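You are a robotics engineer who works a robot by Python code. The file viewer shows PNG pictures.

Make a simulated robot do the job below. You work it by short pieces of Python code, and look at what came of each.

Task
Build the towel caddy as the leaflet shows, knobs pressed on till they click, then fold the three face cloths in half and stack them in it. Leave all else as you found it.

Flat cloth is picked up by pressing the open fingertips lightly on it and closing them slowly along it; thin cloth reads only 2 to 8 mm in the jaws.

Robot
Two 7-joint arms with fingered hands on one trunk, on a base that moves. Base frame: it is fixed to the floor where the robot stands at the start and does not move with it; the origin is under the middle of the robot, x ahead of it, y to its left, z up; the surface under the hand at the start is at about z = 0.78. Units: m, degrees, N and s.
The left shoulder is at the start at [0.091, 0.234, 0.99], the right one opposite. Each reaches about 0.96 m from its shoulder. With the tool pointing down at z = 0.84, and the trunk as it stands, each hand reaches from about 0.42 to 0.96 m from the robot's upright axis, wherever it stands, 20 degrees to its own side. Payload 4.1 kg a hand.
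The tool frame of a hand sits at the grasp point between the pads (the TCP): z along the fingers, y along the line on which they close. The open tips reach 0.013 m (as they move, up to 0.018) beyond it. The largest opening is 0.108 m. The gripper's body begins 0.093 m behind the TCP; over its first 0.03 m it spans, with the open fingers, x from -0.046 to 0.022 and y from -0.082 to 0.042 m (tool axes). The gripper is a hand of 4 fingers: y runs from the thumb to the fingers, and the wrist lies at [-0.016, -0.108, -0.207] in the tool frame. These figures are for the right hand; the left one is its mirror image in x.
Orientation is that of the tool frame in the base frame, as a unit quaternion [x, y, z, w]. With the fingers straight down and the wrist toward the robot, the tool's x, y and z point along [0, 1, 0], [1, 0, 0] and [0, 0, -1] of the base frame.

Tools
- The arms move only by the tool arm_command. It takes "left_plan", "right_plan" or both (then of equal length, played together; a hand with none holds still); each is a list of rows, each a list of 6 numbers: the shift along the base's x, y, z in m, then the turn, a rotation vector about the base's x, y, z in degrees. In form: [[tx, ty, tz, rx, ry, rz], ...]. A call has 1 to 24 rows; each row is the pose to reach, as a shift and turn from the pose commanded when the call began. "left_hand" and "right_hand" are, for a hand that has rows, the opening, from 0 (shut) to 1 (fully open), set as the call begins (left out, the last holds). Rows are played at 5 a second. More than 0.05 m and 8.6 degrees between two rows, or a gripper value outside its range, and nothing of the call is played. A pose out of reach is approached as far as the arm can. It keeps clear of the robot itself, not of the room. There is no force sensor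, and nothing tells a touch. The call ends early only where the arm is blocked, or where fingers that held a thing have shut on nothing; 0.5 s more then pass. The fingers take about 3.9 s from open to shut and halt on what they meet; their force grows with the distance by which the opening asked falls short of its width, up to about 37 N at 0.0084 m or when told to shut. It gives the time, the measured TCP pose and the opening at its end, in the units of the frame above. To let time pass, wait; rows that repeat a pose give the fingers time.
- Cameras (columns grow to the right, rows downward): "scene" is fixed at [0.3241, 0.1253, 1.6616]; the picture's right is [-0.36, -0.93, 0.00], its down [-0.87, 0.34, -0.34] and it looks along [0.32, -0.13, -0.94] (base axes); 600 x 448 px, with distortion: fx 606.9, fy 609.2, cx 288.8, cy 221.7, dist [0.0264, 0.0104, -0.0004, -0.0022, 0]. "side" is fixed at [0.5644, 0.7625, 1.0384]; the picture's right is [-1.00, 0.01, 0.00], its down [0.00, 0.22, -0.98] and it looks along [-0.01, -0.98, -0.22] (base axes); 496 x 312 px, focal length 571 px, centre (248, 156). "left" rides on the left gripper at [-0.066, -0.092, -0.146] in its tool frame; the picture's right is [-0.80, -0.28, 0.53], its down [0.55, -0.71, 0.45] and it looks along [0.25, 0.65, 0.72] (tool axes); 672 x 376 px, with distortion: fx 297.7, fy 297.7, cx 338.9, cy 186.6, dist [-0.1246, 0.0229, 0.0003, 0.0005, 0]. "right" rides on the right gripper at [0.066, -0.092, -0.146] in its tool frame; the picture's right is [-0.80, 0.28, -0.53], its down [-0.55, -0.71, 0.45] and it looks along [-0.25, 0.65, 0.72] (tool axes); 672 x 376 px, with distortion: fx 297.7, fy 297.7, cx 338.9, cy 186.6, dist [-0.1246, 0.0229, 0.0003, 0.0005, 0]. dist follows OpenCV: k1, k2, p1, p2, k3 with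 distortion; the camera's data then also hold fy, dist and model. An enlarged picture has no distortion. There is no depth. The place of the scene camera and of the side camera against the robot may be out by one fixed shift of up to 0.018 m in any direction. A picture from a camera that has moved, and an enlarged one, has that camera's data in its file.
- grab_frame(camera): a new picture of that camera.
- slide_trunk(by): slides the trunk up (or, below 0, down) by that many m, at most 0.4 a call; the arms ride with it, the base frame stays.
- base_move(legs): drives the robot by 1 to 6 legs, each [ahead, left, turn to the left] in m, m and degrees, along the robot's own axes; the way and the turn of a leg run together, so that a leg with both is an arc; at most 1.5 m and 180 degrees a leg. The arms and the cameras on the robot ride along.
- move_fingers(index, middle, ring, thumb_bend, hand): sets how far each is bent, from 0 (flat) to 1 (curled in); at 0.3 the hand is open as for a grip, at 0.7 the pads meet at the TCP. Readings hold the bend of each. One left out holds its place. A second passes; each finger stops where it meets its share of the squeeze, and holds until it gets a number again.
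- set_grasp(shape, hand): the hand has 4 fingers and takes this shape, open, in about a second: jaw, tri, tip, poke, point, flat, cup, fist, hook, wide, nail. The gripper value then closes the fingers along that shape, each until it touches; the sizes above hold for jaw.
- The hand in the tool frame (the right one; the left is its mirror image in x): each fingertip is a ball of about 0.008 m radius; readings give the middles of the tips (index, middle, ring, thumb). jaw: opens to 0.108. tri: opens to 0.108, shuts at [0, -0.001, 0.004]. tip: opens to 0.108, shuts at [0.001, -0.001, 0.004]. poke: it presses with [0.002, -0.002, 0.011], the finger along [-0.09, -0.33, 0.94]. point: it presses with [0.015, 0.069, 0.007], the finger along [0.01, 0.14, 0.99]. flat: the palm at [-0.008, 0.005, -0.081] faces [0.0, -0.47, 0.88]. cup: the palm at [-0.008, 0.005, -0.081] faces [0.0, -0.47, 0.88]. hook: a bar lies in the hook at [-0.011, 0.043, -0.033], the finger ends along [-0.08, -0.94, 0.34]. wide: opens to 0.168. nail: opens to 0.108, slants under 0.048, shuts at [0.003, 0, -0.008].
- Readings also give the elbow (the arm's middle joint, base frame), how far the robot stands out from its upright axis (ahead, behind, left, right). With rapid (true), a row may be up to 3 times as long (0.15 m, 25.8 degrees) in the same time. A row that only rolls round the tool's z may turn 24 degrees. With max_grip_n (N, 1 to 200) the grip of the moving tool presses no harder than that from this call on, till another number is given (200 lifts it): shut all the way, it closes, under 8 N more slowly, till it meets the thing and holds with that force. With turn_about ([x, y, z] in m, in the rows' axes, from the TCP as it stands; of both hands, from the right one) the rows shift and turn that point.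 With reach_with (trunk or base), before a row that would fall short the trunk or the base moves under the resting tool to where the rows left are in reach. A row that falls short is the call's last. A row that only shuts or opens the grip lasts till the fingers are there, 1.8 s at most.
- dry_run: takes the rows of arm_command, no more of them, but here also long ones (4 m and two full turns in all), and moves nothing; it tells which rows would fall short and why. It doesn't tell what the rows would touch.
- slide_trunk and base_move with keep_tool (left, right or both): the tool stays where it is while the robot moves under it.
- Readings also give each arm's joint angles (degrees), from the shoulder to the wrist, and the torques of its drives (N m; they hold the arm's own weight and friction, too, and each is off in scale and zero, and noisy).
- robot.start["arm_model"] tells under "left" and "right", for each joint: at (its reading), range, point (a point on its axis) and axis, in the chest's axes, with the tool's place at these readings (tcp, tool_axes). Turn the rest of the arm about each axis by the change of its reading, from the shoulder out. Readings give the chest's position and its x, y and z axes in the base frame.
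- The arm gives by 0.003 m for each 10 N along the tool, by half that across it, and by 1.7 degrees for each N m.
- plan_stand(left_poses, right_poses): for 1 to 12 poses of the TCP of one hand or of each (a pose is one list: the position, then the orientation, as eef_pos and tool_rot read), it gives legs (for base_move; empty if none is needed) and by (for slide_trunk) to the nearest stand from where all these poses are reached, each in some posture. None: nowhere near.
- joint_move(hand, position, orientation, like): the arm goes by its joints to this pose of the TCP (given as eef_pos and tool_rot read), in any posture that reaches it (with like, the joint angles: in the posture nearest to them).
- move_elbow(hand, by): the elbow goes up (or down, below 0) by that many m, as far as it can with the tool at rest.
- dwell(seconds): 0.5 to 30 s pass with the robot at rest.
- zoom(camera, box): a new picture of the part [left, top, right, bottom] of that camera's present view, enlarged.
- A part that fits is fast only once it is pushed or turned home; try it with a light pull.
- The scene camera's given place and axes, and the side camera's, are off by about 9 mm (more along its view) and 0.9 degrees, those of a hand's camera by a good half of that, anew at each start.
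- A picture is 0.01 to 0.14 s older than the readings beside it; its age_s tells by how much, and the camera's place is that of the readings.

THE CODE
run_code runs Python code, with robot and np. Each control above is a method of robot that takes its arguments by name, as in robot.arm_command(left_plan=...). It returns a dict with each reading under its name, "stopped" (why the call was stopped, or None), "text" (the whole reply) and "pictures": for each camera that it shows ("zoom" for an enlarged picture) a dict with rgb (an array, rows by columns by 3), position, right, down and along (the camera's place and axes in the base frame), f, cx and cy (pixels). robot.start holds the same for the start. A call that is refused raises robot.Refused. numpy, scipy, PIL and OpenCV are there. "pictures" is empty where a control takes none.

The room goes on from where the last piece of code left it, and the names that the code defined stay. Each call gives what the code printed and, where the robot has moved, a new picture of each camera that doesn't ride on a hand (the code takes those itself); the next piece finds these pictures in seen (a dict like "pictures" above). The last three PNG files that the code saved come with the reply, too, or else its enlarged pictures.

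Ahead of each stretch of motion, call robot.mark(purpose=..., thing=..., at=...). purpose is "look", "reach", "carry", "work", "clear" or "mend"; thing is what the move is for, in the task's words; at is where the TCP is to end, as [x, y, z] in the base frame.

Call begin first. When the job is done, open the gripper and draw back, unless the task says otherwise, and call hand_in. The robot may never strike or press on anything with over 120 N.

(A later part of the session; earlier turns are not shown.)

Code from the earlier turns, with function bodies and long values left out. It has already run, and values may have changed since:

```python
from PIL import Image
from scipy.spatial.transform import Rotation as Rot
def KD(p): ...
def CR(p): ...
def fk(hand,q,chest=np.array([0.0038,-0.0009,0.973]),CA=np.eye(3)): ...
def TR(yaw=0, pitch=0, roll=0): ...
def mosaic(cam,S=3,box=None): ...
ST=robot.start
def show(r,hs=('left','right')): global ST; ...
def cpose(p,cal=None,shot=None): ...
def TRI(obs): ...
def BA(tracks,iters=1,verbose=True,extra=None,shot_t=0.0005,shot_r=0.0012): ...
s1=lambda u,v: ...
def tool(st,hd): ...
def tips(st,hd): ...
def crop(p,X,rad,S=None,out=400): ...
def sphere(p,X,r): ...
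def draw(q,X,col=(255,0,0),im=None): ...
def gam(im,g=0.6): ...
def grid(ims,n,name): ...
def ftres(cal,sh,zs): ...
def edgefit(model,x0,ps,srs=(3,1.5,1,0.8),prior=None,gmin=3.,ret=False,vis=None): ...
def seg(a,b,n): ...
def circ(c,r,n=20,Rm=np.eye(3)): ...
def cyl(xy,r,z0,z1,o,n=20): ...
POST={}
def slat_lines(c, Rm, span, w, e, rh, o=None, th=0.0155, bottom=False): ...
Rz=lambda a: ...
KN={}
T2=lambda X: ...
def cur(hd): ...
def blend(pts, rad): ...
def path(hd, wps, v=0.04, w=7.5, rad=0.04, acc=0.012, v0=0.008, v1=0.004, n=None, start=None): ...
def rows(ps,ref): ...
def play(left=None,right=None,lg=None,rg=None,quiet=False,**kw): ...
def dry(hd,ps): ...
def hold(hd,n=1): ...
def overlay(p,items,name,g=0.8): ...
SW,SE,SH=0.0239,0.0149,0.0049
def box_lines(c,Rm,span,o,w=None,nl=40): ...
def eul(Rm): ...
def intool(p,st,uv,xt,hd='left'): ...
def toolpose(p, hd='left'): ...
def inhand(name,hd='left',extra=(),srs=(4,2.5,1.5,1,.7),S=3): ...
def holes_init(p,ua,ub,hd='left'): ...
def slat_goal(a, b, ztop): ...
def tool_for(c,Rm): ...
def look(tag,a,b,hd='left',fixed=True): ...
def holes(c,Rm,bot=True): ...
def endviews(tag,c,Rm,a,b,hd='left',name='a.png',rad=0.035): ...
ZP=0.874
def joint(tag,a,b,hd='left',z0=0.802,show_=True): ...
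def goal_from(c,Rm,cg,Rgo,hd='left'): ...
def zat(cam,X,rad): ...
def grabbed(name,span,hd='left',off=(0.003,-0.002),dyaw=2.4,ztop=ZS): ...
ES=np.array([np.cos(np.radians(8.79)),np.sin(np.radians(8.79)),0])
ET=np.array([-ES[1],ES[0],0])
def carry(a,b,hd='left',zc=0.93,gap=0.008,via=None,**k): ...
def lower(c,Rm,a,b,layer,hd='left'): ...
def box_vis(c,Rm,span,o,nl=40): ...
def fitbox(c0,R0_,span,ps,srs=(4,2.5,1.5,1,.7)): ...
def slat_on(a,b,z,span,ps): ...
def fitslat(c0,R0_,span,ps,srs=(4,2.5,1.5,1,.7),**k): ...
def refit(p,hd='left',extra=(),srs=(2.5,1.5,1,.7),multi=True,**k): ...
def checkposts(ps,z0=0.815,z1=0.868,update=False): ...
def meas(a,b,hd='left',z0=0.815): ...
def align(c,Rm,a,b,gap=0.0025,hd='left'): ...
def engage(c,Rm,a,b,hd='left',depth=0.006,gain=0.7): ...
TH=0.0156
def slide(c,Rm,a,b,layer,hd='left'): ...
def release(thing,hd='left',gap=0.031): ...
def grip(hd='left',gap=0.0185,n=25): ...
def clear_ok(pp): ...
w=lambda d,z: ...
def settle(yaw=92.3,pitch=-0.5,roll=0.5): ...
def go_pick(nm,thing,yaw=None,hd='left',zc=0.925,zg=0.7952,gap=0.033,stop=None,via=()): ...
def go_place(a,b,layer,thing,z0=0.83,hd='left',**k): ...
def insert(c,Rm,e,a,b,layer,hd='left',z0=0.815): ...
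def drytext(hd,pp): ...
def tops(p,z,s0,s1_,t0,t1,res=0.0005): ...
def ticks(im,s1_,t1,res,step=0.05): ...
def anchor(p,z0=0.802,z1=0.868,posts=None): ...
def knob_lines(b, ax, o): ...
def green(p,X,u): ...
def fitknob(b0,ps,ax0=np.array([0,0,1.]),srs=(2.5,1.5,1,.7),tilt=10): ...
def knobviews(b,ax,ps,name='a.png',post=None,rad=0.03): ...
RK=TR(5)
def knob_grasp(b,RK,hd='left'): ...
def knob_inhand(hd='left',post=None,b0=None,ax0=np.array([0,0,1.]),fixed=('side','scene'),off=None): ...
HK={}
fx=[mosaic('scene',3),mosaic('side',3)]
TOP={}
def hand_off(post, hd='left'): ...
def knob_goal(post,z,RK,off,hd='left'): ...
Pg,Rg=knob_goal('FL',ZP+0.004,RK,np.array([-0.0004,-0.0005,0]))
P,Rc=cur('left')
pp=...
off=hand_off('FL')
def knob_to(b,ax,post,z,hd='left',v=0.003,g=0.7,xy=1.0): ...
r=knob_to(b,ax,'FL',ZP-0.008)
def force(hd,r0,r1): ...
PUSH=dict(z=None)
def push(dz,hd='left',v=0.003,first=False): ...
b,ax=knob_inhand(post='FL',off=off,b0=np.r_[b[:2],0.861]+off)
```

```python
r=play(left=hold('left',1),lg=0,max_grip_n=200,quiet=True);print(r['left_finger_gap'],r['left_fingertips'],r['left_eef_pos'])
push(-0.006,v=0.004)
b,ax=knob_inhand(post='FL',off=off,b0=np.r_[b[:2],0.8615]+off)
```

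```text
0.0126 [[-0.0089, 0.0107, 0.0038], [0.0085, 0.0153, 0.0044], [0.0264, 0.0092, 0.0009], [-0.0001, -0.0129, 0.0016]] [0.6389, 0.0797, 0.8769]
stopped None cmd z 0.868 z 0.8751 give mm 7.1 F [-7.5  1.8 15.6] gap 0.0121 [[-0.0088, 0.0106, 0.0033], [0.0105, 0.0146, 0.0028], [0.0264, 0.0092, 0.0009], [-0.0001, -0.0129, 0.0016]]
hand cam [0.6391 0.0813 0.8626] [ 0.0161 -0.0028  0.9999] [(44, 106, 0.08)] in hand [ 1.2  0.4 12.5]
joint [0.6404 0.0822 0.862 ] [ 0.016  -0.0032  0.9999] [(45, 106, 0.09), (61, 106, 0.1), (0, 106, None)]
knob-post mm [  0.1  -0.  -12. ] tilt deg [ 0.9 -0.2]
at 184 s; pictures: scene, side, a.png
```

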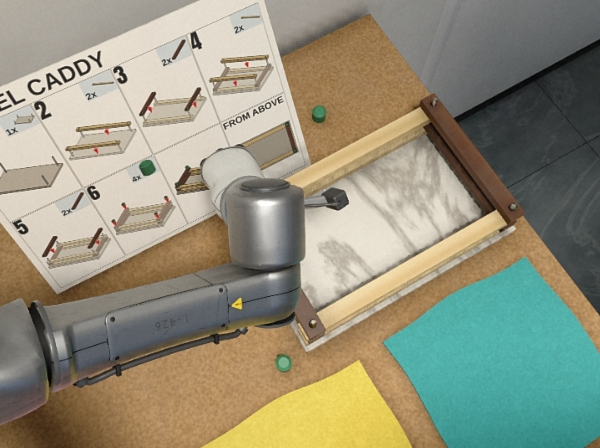

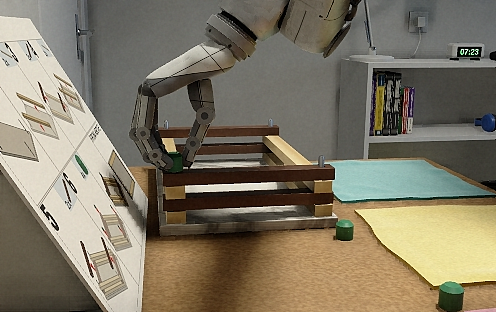

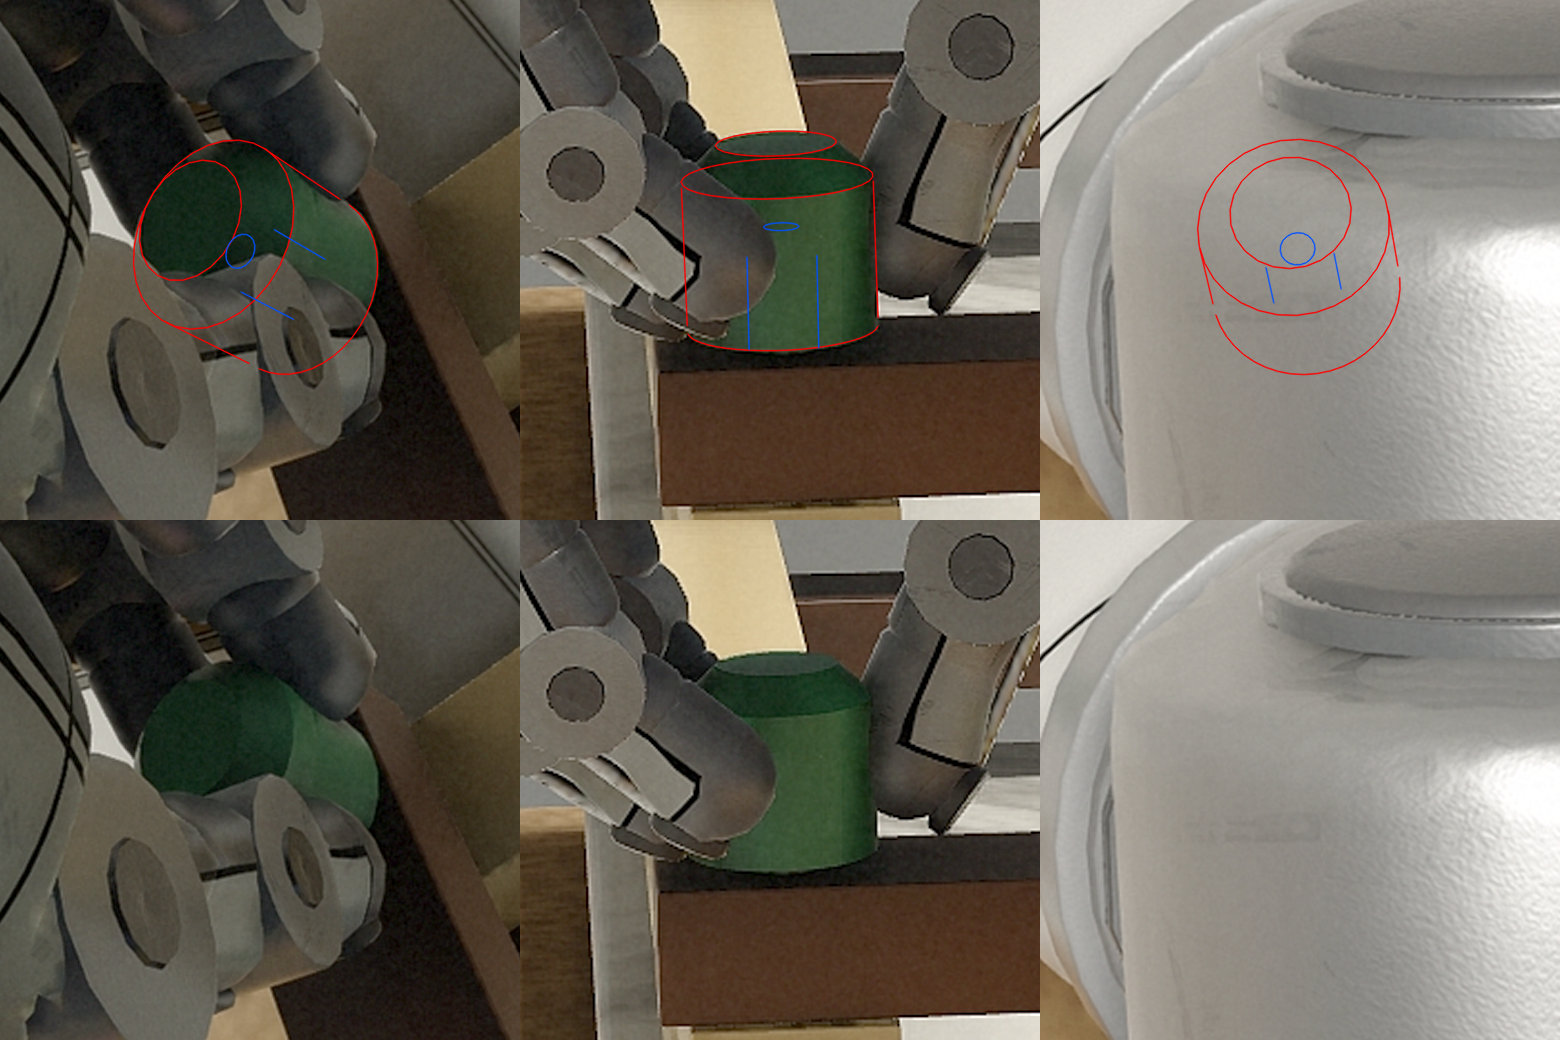

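```python
P,Rc=cur('left')
r=play(left=path('left',[(P+[0,0,0.007],None,0.004)],v0=0.003,v1=0.003)+[(P+[0,0,0.007],Rc)]*2,lg=0.030/0.108,quiet=True);print(r['left_finger_gap'],r['left_eef_pos'])
P,Rc=cur('left');Pk=np.r_[POST['FL'],0.912]+off-RK@[-0.002,-0.002,0]
r=play(left=path('left',[(Pk,RK,0.012)],v0=0.004))
r=robot.set_grasp(shape='poke',hand='left');show(r,('left',));print(r['left_fingertips'],r['left_bend'])
def sideknob(post,z=0.862,name='a.png',hd='left',scene=True):
    b0=np.r_[POST[post],z];ps=[zat(c_,b0+[0,0,.012],0.04) for c_ in('side','scene')]
    x,info=edgefit(lambda x,o:knob_lines(b0+[x[0],0,x[1]],np.array([x[2],0,1.]),o),np.zeros(3),ps[:1],srs=(3,1.5,1,.7),gmin=1.2,vis=green,prior=lambda x:x*[50,50,5])
    b=b0+[x[0],0,x[1]];print(post,'underside z',round(b[2],4),'over slat mm',round((b[2]-TOP[post[1]][0][2])*1000,1),'tilt',np.degrees(x[2]).round(1),info)
    q=crop(ps[0],b0+[0,0,0.02],0.04,out=700);q['rgb']=gam(q['rgb'],.7)
    q2=crop(zat(hd,b0+[0,0,.02],0.05),b0+[0,0,0.02],0.04,out=700);q2['rgb']=gam(q2['rgb'],.7)
    for l in knob_lines(b,np.array([x[2],0,1.]),cpose(q)[1]): draw(q,l)
    for t in tips(ST,hd): draw(q,sphere(q,t,0.008),(0,120,255));draw(q2,sphere(q2,t,0.008),(0,120,255))
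    Image.fromarray(np.hstack([q['rgb'],q2['rgb']])).save(name);return b
b=sideknob('FL')
```

```text
0.0319 [0.6397, 0.0804, 0.8746]
t 186.6 stopped None
left [0.6405, 0.0843, 0.9118] [0.676, 0.737, 0.003, 0.001] gap 0.03 q [72.8, 43.5, -96.1, 111.8, 31.7, -72.7, 106.7] elb [0.431, 0.402, 1.225] tq [19.48, 3.23, 8.45, 2.97, -1.47, 0.22, -0.14]
chest [0.005, -0.001, 1.2723] base [-0.0027, -0.0021, -0.0]
left rows 4 err mm [-0.8  0.4 -0.2] deg [ 0.18 -0.32 -0.06]
t 188.2 stopped None
left [0.6406, 0.084, 0.9122] [0.676, 0.737, 0.003, 0.001] gap 0.0 q [72.9, 43.4, -96.1, 111.8, 31.8, -72.8, 106.7] elb [0.431, 0.402, 1.225] tq [19.26, 3.97, 8.24, 2.91, -1.54, 0.3, -0.15]
chest [0.005, -0.0011, 1.2724] base [-0.0027, -0.0021, -0.0]
[[-0.003, 0.0049, 0.0047], [0.0097, -0.0029, -0.049], [0.027, -0.0078, -0.0536], [-0.0067, -0.0013, -0.0427]] [0.69, 0.92, 0.92, 1.0]
FL underside z 0.862 over slat mm 1.9 tilt 0.2 [(90, 106, 0.1)]
at 188 s; pictures: scene, side, a.png
```

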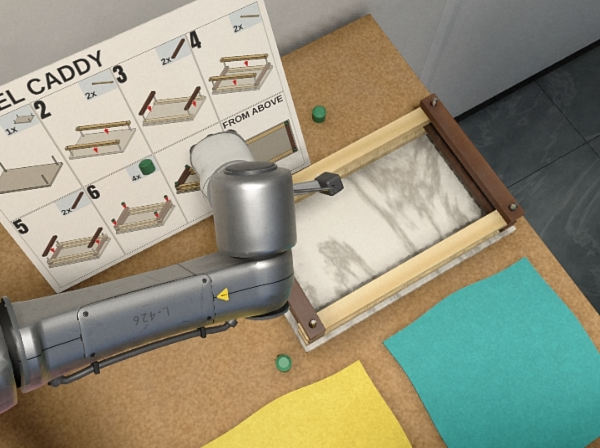

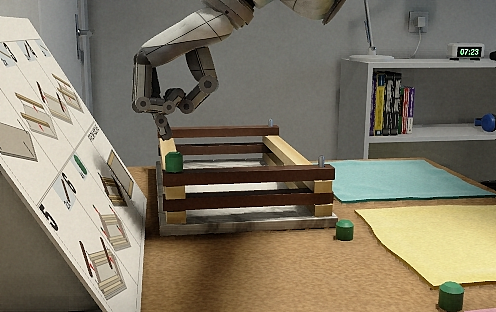

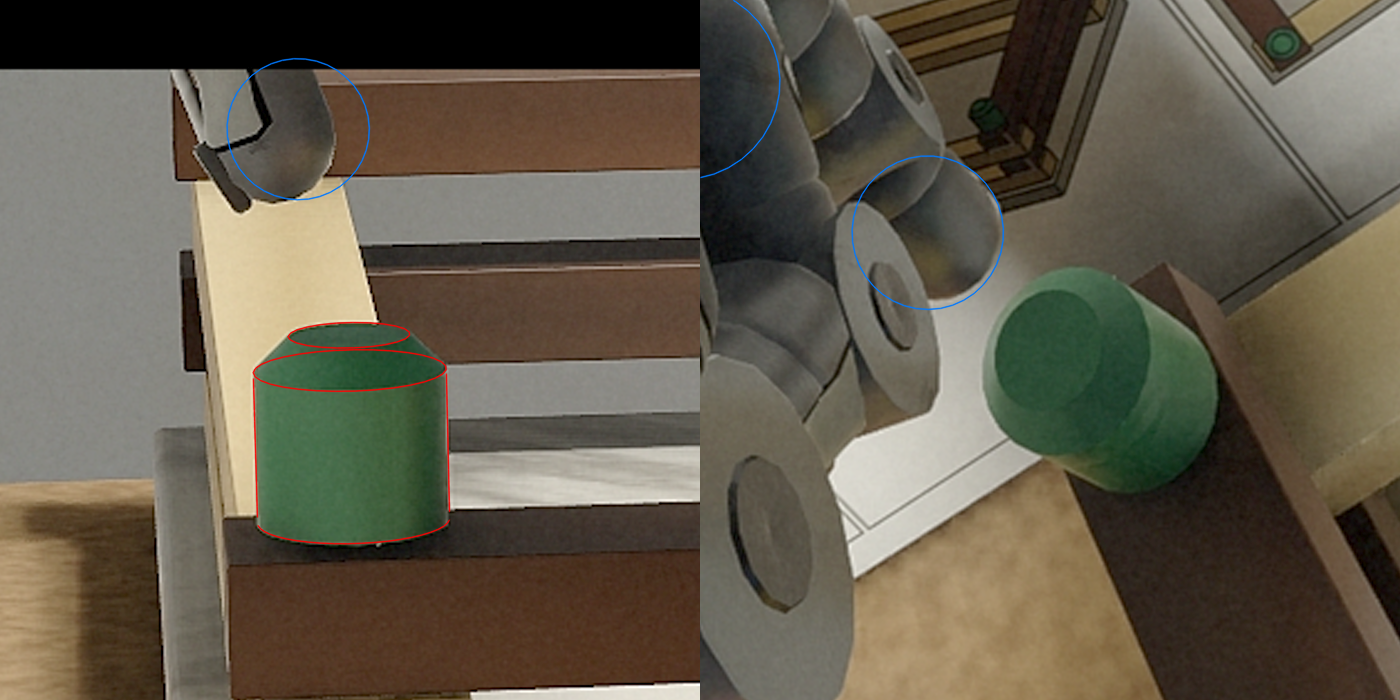

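```python
b0=np.r_[POST['FL'],0.862]
q=crop(zat('side',b0+[0,0,.025],0.04),b0+[0,0,0.02],0.04,out=700);q2=crop(zat('left',b0+[0,0,.02],0.05),b0+[0,0,0.02],0.04,out=700);q2['shot']=np.r_[0,0,0,-CR(q2)@off]
X,res=TRI([(q,(268,134)),(q2,(231,226))]);P,Rt=cur('left');print(X,res,'in tool',((X-P)@Rt*1000).round(1),'to post',((X-b0)*1000).round(1))
POKE=(X-P)@Rt+[0,0.0013,0.0088]
```

```text
[0.6485 0.082  0.9066] [0.7, 0.7] in tool [-2.6  7.6  5.6] to post [ 8.1 -0.2 44.6]
at 188 s; pictures: 2414_zoom.png, 2415_zoom.png, 2416_zoom.png
```

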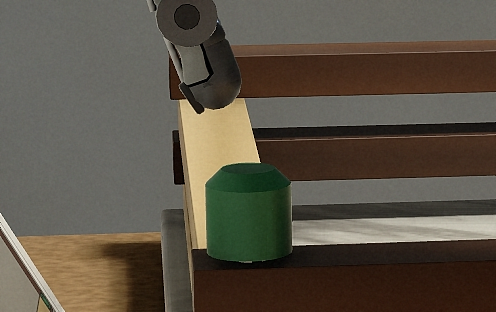

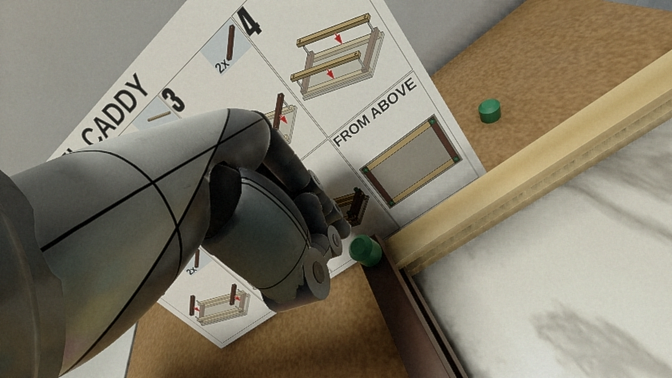

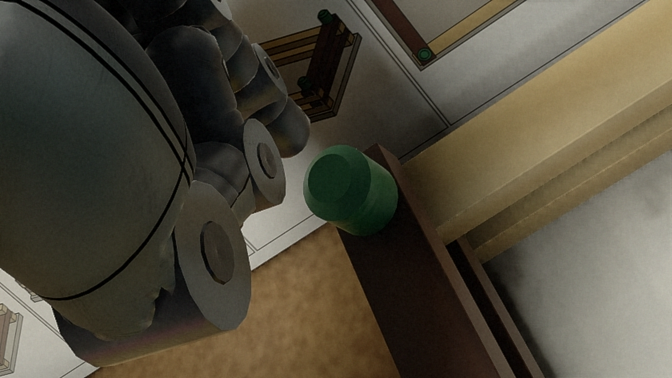

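```python
P,Rc=cur('left');Pt=np.r_[POST['FL'],0.8838]-Rc@POKE
robot.mark(purpose='work',thing='first knob, pressed till it clicks',at=(Pt-[0,0,0.002]).tolist())
play(left=path('left',[(Pt+[0,0,0.008],None,0.008),(Pt+[0,0,0.001],None,0.005)],rad=0.004,v0=0.004,v1=0.003))
push(-0.012,first=True,v=0.004);b=sideknob('FL')
```

```text
t 189.2 stopped None
left [0.6314, 0.0839, 0.8988] [0.676, 0.737, 0.003, 0.001] gap 0.0 q [72.0, 43.0, -97.5, 112.2, 29.9, -72.8, 108.4] elb [0.43, 0.401, 1.219] tq [19.37, 3.65, 8.18, 3.73, -1.44, 0.28, -0.18]
chest [0.0052, -0.0011, 1.2728] base [-0.0027, -0.0021, -0.0]
left rows 3 err mm [ 0.3 -0.1 -0.4] deg [-0. -0.  0.]
stopped None cmd z 0.8868 z 0.8953 give mm 8.5 F [ 3.7  1.4 12. ] gap 0.0 [[-0.0034, -0.0009, 0.0032], [0.01, -0.004, -0.0501], [0.0268, -0.0075, -0.06], [-0.0062, -0.0043, -0.0441]]
FL underside z 0.862 over slat mm 1.9 tilt 0.1 [(85, 106, 0.1)]
at 190 s; pictures: scene, side, a.png
```

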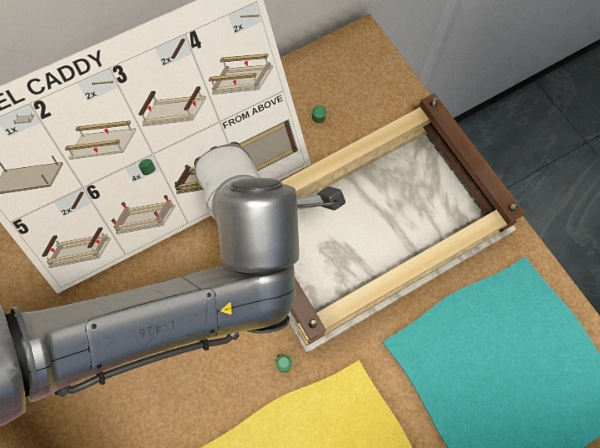

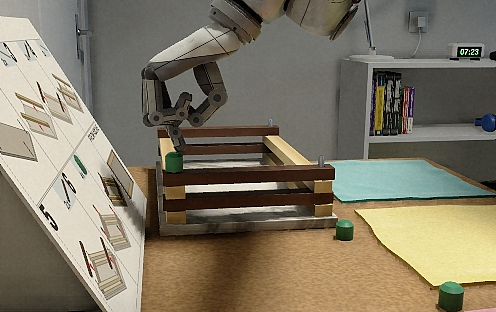

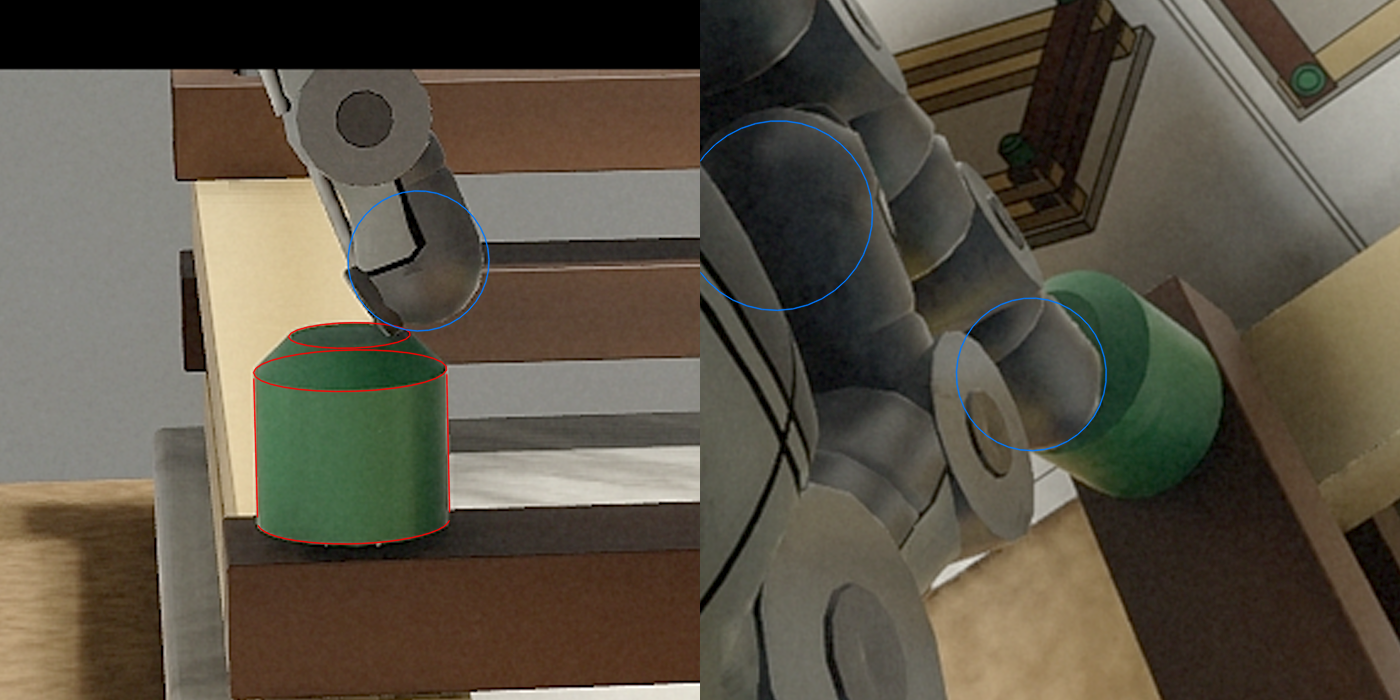

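```python
P,Rc=cur('left');d=Rc[:,1]*0.0058
# rows are counted from the commanded pose, which lies 8.5 mm lower than the measured one
play(left=path('left',[(P+[0,0,0.011],None,0.006),(P+d+[0,0,0.011],None,0.006),(P+d+[0,0,0.008],None,0.004)],rad=0.002,v0=0.004,v1=0.003),quiet=True);print(ST['left_eef_pos'],ST['left_fingertips'][0])
PUSH.update(z=0.8868+0.008,r0=ST)
push(-0.018,v=0.004);b=sideknob('FL')
```

```text
[0.6373, 0.0845, 0.8956] [-0.0021, 0.0004, 0.0027]
stopped None cmd z 0.8768 z 0.8943 give mm 17.5 F [ 8.2  4.3 23. ] gap 0.0 [[-0.0022, -0.0035, 0.0012], [0.01, -0.004, -0.0501], [0.0268, -0.0075, -0.06], [-0.0062, -0.0043, -0.0441]]
FL underside z 0.862 over slat mm 1.9 tilt 0.2 [(78, 106, 0.09)]
at 193 s; pictures: scene, side, a.png
```

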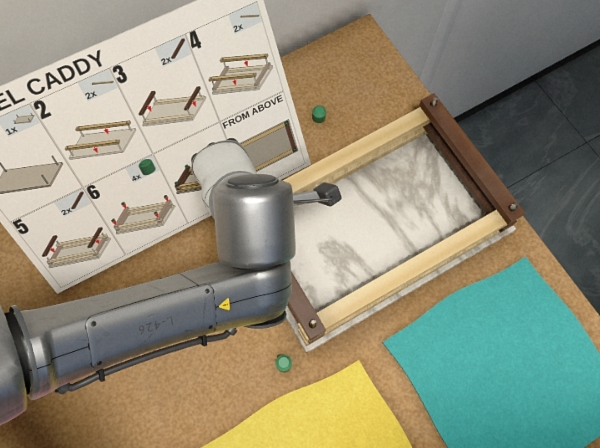

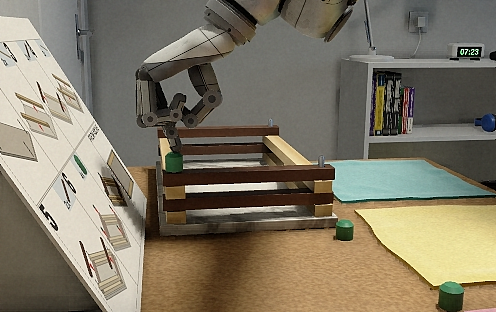

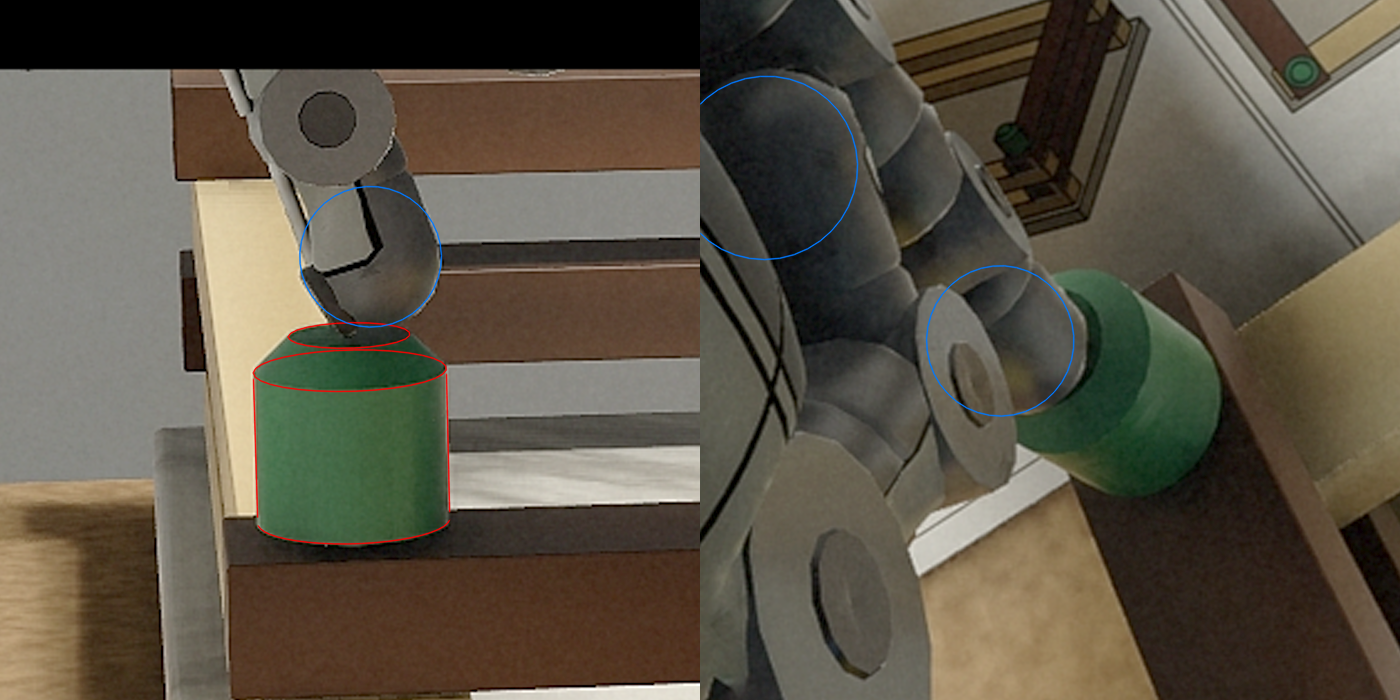

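```python
print(ST['text']);print(PUSH['r0']['text'][:900])
q=np.array(ST['left_joint angles']);ch=np.array(ST['chest position']);J=np.zeros((3,7))
for i in range(7):
    d=np.zeros(7);d[i]=0.1;J[:,i]=(fk('left',q+d,ch)[0]-fk('left',q-d,ch)[0])/np.radians(0.2)
print(J);print(np.array(ST['left_joint torques'])-np.array(PUSH['r0']['left_joint torques']))
```

```text
time_s: 193.0
left_eef_pos: [0.641, 0.0852, 0.8943]
left_tool_rot: [0.675, 0.738, 0.007, 0.01]
left_finger_gap: 0.0
left_shape: poke
left_bend: [0.72, 0.93, 0.95, 1.0]
left_fingertips: [[-0.0022, -0.0035, 0.0012], [0.01, -0.004, -0.0501], [0.0268, -0.0075, -0.06], [-0.0062, -0.0043, -0.0441]]
left_joint angles: [71.3, 42.4, -97.6, 109.5, 28.6, -71.0, 108.2]
left_joint torques: [3.6, -3.2, -1.88, 6.6, 4.25, 3.2, -0.5]
left_elbow: [0.43, 0.399, 1.214]
right_eef_pos: [0.4966, -0.2589, 1.2925]
right_tool_rot: [0.706, 0.708, -0.001, -0.001]
right_finger_gap: 0.1079
right_shape: jaw
right_bend: [0.3, 0.3, 0.3, 0.3]
right_fingertips: [[0.0086, 0.0615, 0.004], [-0.0098, 0.0615, 0.0039], [-0.0283, 0.0624, -0.0005], [-0.0073, -0.0611, 0.0015]]
right_joint angles: [73.0, 78.1, -27.8, 117.9, -96.3, 100.5, -126.4]
right_joint torques: [15.21, 6.88, 7.51, -3.61, 0.09, -0.56, 0.11]
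right_elbow: [0.289, -0.557, 1.355]
left joints allow a turn about the tool's z of: [360.0, -90.0]
trunk travel left (down, up): [-0.78, 0.16]
robot x, y, heading: [-0.0027, -0.002, -0.0]
stands out: [0.68, 0.29, 0.47, 0.64]
chest position: [0.0011, -0.0004, 1.2736]
chest axes: [[1.0, 0.0004, -0.0007], [-0.0004, 1.0, 0.0004], [0.0007, -0.0004, 1.0]]
time_s: 191.8
left_eef_pos: [0.6373, 0.0845, 0.8956]
left_tool_rot: [0.676, 0.737, 0.003, 0.0]
left_finger_gap: 0.0
left_shape: poke
left_bend: [0.71, 0.93, 0.95, 1.0]
left_fingertips: [[-0.0021, 0.0004, 0.0027], [0.01, -0.004, -0.0501], [0.0268, -0.0075, -0.06], [-0.0062, -0.0043, -0.0441]]
left_joint angles: [71.4, 42.7, -97.0, 110.8, 29.8, -72.1, 107.5]
left_joint torques: [18.05, 3.62, 7.69, 3.08, -1.37, 0.25, -0.1]
left_elbow: [0.43, 0.4, 1.215]
right_eef_pos: [0.4985, -0.2599, 1.292]
right_tool_rot: [0.706, 0.708, -0.001, -0.002]
right_finger_gap: 0.1079
right_shape: jaw
right_bend: [0.3, 0.3, 0.3, 0.3]
right_fingertips: [[0.0086, 0.0615, 0.004], [-0.0098, 0.0615, 0.0039], [-0.0283, 0.0624, -0.0005], [-0.0073, -0.0611, 0.0015]]
right_joint angles: [73.2, 78.3, -27.6, 118.0, -96.1, 100.7, -126.3]
right_joint torques: [15.23, 7.43, 7.56, -3.38, 0.14, -0.5, 0.11]
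right_elbow: [0.288, 
[[ 0.3364  0.2446  0.2147 -0.3879 -0.1386 -0.0534  0.016 ]
 [-0.168   0.6236 -0.2534 -0.296   0.0627 -0.2247 -0.0368]
 [ 0.5463  0.1064  0.3998  0.0338 -0.1472 -0.0222  0.0103]]
[-14.45  -6.82  -9.57   3.52   5.62   2.95  -0.4 ]
at 193 s; pictures: none, as the robot has not moved
```

```python
push(-0.0065,v=0.004);print(ST['left_joint torques'],ST['chest position']);b=sideknob('FL')
```

```text
stopped None cmd z 0.8703 z 0.8938 give mm 23.5 F [10.9  4.9 30.5] gap 0.0 [[-0.0031, -0.0051, 0.0006], [0.01, -0.004, -0.0501], [0.0268, -0.0075, -0.06], [-0.0062, -0.0043, -0.0441]]
[-1.51, -4.94, -5.25, 7.57, 5.69, 3.74, -0.57] [-0.0004, -0.0003, 1.2735]
FL underside z 0.862 over slat mm 1.9 tilt 0.1 [(77, 106, 0.09)]
at 194 s; pictures: scene, side, a.png
```

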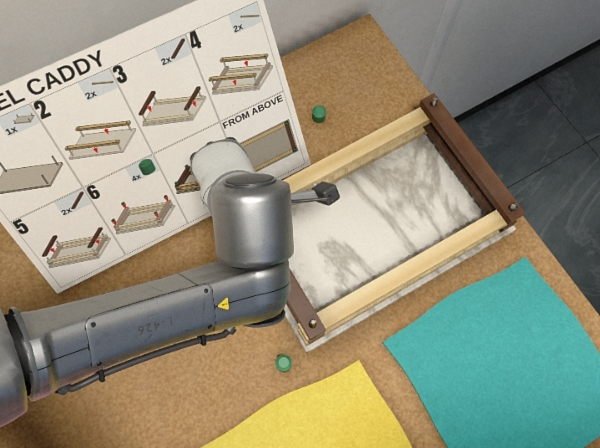

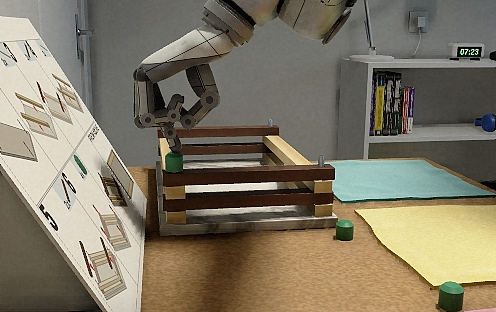

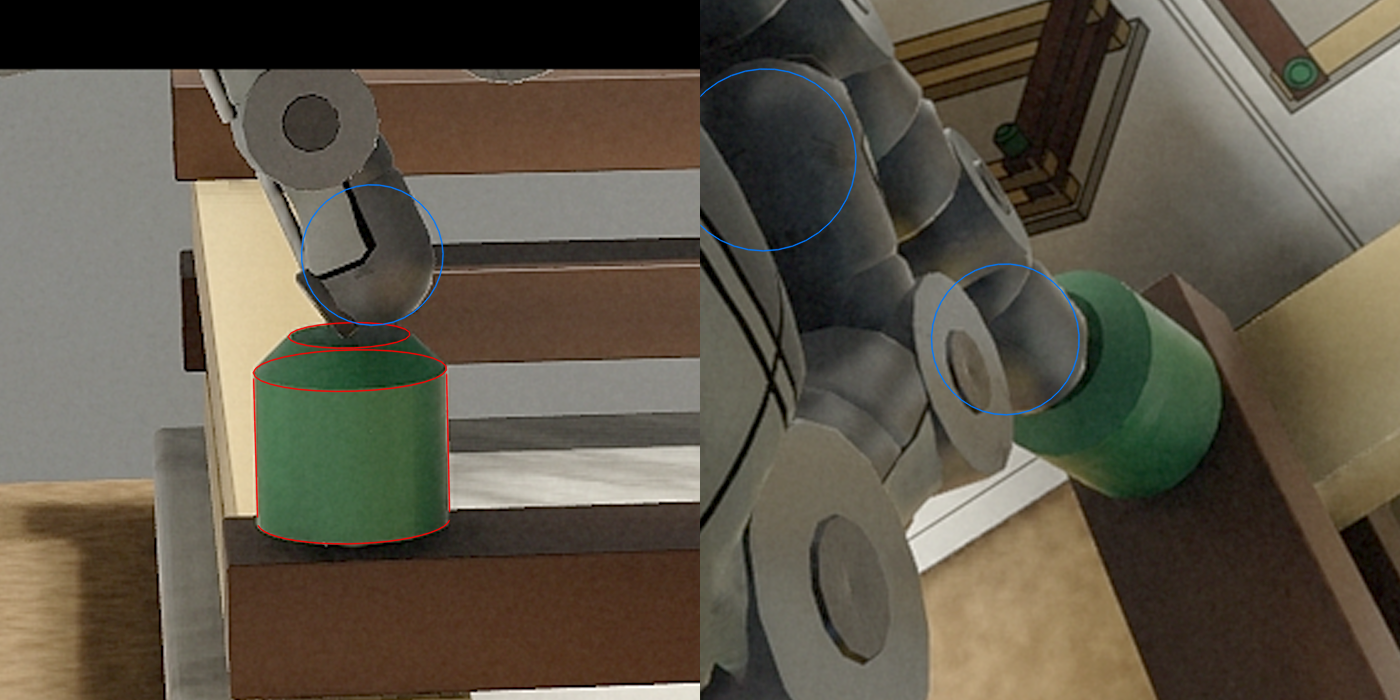

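```python
P,Rc=cur('left')
play(left=path('left',[(P+[0,0,0.0235+0.024],None,0.012)],v0=0.005),quiet=True);print(ST['left_eef_pos'])
r=robot.set_grasp(shape='jaw',hand='left');ST=r;print(r['left_finger_gap'],r['left_fingertips'])
Gk=np.r_[POST['FL'],0.862+0.0165]+off-RK@[0.0007,0.001,0];P,Rc=cur('left')
pp=path('left',[(Gk+[0,0,0.028],RK,0.002)],v0=0.002,v1=0.002,n=10)
r=play(left=pp,lg=0.031/0.108);print(r['left_fingertips'])
```

```text
[0.6374, 0.0844, 0.9186]
0.1034 [[-0.0081, 0.0592, 0.0036], [0.0098, 0.0586, 0.0059], [0.0292, 0.0524, 0.0025], [0.0073, -0.0578, 0.0031]]
t 198.4 stopped None
left [0.6384, 0.0806, 0.9066] [0.676, 0.737, -0.001, 0.001] gap 0.0321 q [72.6, 42.9, -96.6, 111.5, 31.4, -72.2, 107.4] elb [0.432, 0.399, 1.223] tq [19.06, 3.53, 8.28, 3.09, -1.63, 0.24, -0.05]
chest [0.0052, -0.0011, 1.273] base [-0.0027, -0.0021, -0.0]
left rows 10 err mm [-0.1 -0.3  0.1] deg [-0.16 -0.01 -0.06]
[[-0.0082, 0.0218, 0.0042], [0.01, 0.023, 0.0034], [0.0271, 0.0242, 0.0004], [0.0013, -0.0236, 0.0026]]
at 198 s; pictures: scene, side
```

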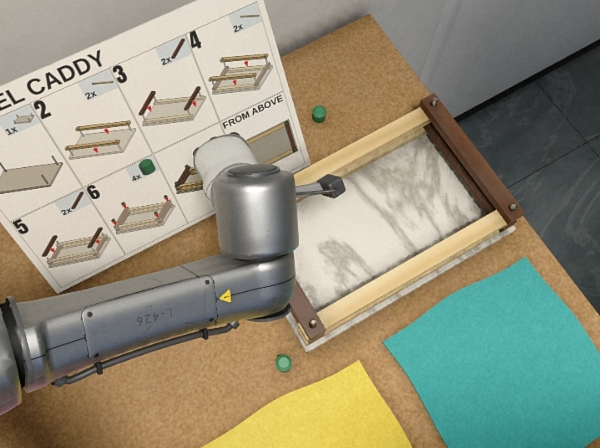

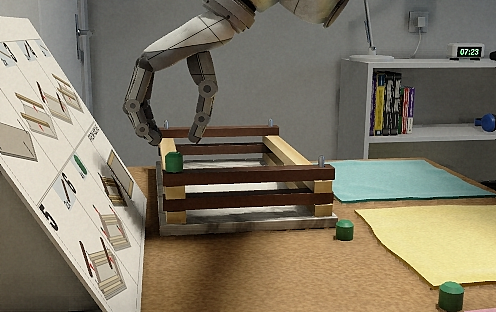

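```python
play(left=path('left',[(Gk,RK,0.012)],v0=0.005,v1=0.002),quiet=True)
grip(gap=0.0135,n=37)
push(0.0035,first=True,v=0.002);b=sideknob('FL')
```

```text
gap 0.0163 [[-0.0091, 0.0138, 0.004], [0.0091, 0.0156, 0.0042], [0.0277, 0.0114, 0.0017], [-0.0006, -0.0132, 0.0017]] None
stopped None cmd z 0.881 z 0.8786 give mm -2.4 F [ 1.6 -0.6 -5.5] gap 0.017 [[-0.0087, 0.015, 0.0045], [0.0099, 0.0163, 0.0037], [0.0277, 0.0114, 0.0017], [-0.0002, -0.0144, 0.0025]]
FL underside z 0.862 over slat mm 1.9 tilt -0.0 [(65, 106, 0.11)]
at 202 s; pictures: scene, side, a.png
```

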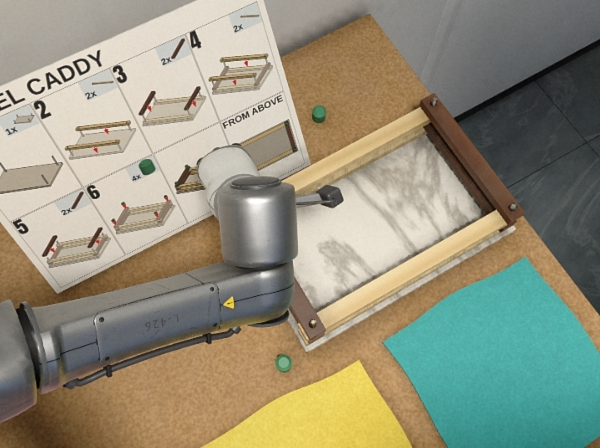

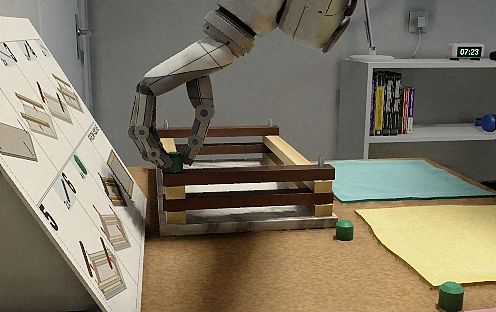

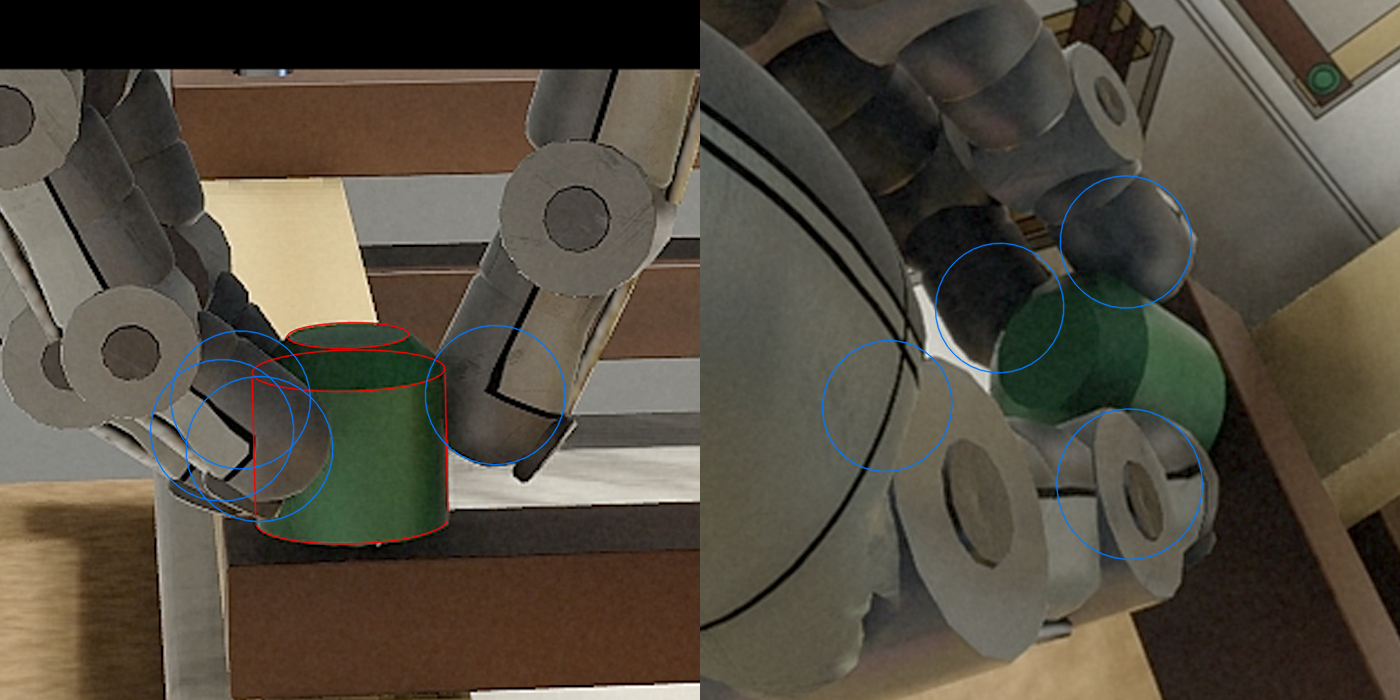

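```python
def knob_release(thing,hd='left'):
    P,Rc=cur(hd);robot.mark(purpose='clear',thing=thing,at=[P[0],P[1],0.92])
    play(**{hd:[(P-[0,0,0.002],Rc)]*2,hd[0]+'g':0.032/0.108},quiet=True)
    if ST[hd+'_finger_gap']<0.027: play(**{hd:hold(hd,1),hd[0]+'g':0.032/0.108},quiet=True)
    print('gap',ST[hd+'_finger_gap'],ST[hd+'_eef_pos'])
knob_release('first knob')
offN=np.array([-0.0012,-0.0006,0])
P,Rc=cur('left')
for yw in(8,0):
    RK=TR(yw);G=np.r_[KN['K1'],0.798]+offN-RK@[0.0007,0.001,0]
    pp=path('left',[((P[0],P[1],0.92),None),((0.50,0.135,0.895),RK),((G[0],G[1],0.855),RK),((G[0],G[1],0.825),RK,0.015)],rad=[0.025,0.05,0.02],v1=0.003)
    Pg=np.r_[POST['NL'],ZP+0.004+0.0165]
    p2=path('left',[((G[0],G[1],0.90),None),((Pg[0],Pg[1],0.905),RK),(Pg,RK,0.012)],start=(G,RK),rad=[0.02,0.01])
    print(yw,drytext('left',pp+[(G,RK)]+p2))
print([(round(p_@ES,3),round(p_@ET,3),round(p_[2],3)) for p_,_ in pp])
```

```text
gap 0.0307 [0.6384, 0.081, 0.8797]
8 every row is in reach
left fingertips at the last pose, as now bent (base frame): [[0.477, 0.048, 0.89], [0.474, 0.066, 0.89], [0.469, 0.082, 0.894], [0.43, 0.051, 0.892]]
0 every row is in reach
left fingertips at the last pose, as now bent (base frame): [[0.476, 0.045, 0.89], [0.476, 0.063, 0.89], [0.473, 0.08, 0.894], [0.43, 0.054, 0.892]]
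[(np.float64(0.643), np.float64(-0.018), np.float64(0.893)), (np.float64(0.635), np.float64(-0.013), np.float64(0.915)), (np.float64(0.604), np.float64(0.005), np.float64(0.912)), (np.float64(0.571), np.float64(0.024), np.float64(0.906)), (np.float64(0.537), np.float64(0.042), np.float64(0.899)), (np.float64(0.501), np.float64(0.05), np.float64(0.887)), (np.float64(0.469), np.float64(0.045), np.float64(0.872)), (np.float64(0.448), np.float64(0.039), np.float64(0.86)), (np.float64(0.439), np.float64(0.037), np.float64(0.848)), (np.float64(0.437), np.float64(0.036), np.float64(0.834)), (np.float64(0.437), np.float64(0.036), np.float64(0.825))]
at 203 s; pictures: scene, side
```

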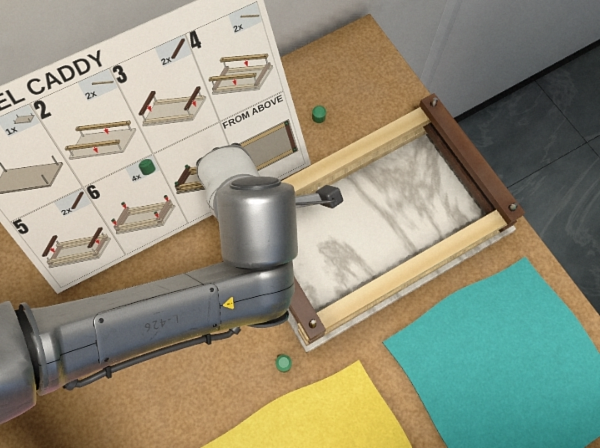

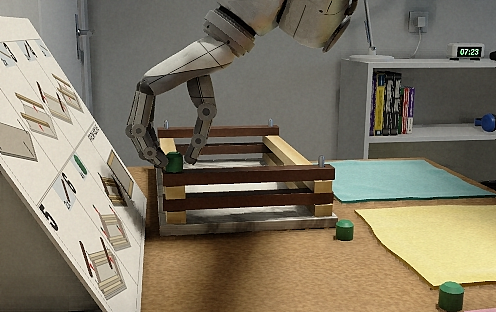

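```python
def knob_seen(nm,off,hd='left'):
    b0=np.r_[KN[nm],0.781]+off;ph=zat(hd,b0+[0,0,.01],0.04)
    x,info=edgefit(lambda x,o:knob_lines(b0+[x[0],x[1],0],np.array([0,0,1.]),o),np.zeros(2),[ph],srs=(3,2,1,.7),gmin=1.2,vis=green)
    b=b0+[x[0],x[1],0];print('knob seen',b,'offset mm',((b[:2]-KN[nm])*1000).round(1),info);return b,info[0][0]
RK=TR(8);G=np.r_[KN['K1'],0.798]+offN-RK@[0.0007,0.001,0]
pp=path('left',[((P[0],P[1],0.925),None),((0.50,0.135,0.895),RK),((G[0],G[1],0.855),RK),((G[0],G[1],0.825),RK,0.015)],rad=[0.02,0.05,0.02],v1=0.003)
robot.mark(purpose='reach',thing='second knob',at=G.tolist())
r=play(left=pp)
b,n=knob_seen('K1',offN)
if n>30 and not r['stopped'] and np.linalg.norm(b[:2]-KN['K1'])<0.004:
    off=np.r_[b[:2]-KN['K1'],0];knob_grasp(b,RK);b,ax=knob_inhand(b0=b,off=off)
```

```text
t 205.6 stopped None
left [0.4268, 0.1023, 0.8254] [0.656, 0.755, 0.001, -0.003] gap 0.0305 q [56.7, 41.5, -109.9, 132.7, 7.7, -95.1, 127.0] elb [0.384, 0.422, 1.123] tq [13.56, 3.27, 5.37, 9.17, -1.68, 0.01, -0.05]
chest [0.0045, -0.001, 1.273] base [-0.0027, -0.0021, -0.0]
left rows 11 err mm [0.2 0.1 0.4] deg [0.31 0.18 0.03]
knob seen [0.4271 0.1029 0.781 ] offset mm [-1.6 -0.8] [(39, 106, 0.04)]
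t 206.7 stopped None
left [0.4261, 0.1023, 0.7978] [0.656, 0.755, -0.002, 0.001] gap 0.0305 q [54.2, 40.7, -110.7, 128.6, 4.8, -92.3, 127.1] elb [0.375, 0.422, 1.107] tq [13.48, 2.76, 5.49, 9.37, -1.71, -0.01, -0.1]
chest [0.0044, -0.0009, 1.2729] base [-0.0027, -0.0021, -0.0]
left rows 4 err mm [-0.1  0.2 -0.2] deg [-0.25  0.06  0.03]
gap 0.0159 [[-0.009, 0.0138, 0.004], [0.0107, 0.0166, 0.0039], [0.0276, 0.0118, 0.0005], [-0.0001, -0.0142, 0.0024]] None
hand cam [0.427  0.103  0.7818] [0.0266 0.0216 0.9994] [(45, 106, 0.07)] in hand [ 0.7  1.1 15.6]
joint [0.429  0.1041 0.7812] [0.0271 0.0218 0.9994] [(41, 106, 0.08), (53, 106, 0.09), (0, 106, None)]
at 208 s; pictures: scene, side, a.png
```

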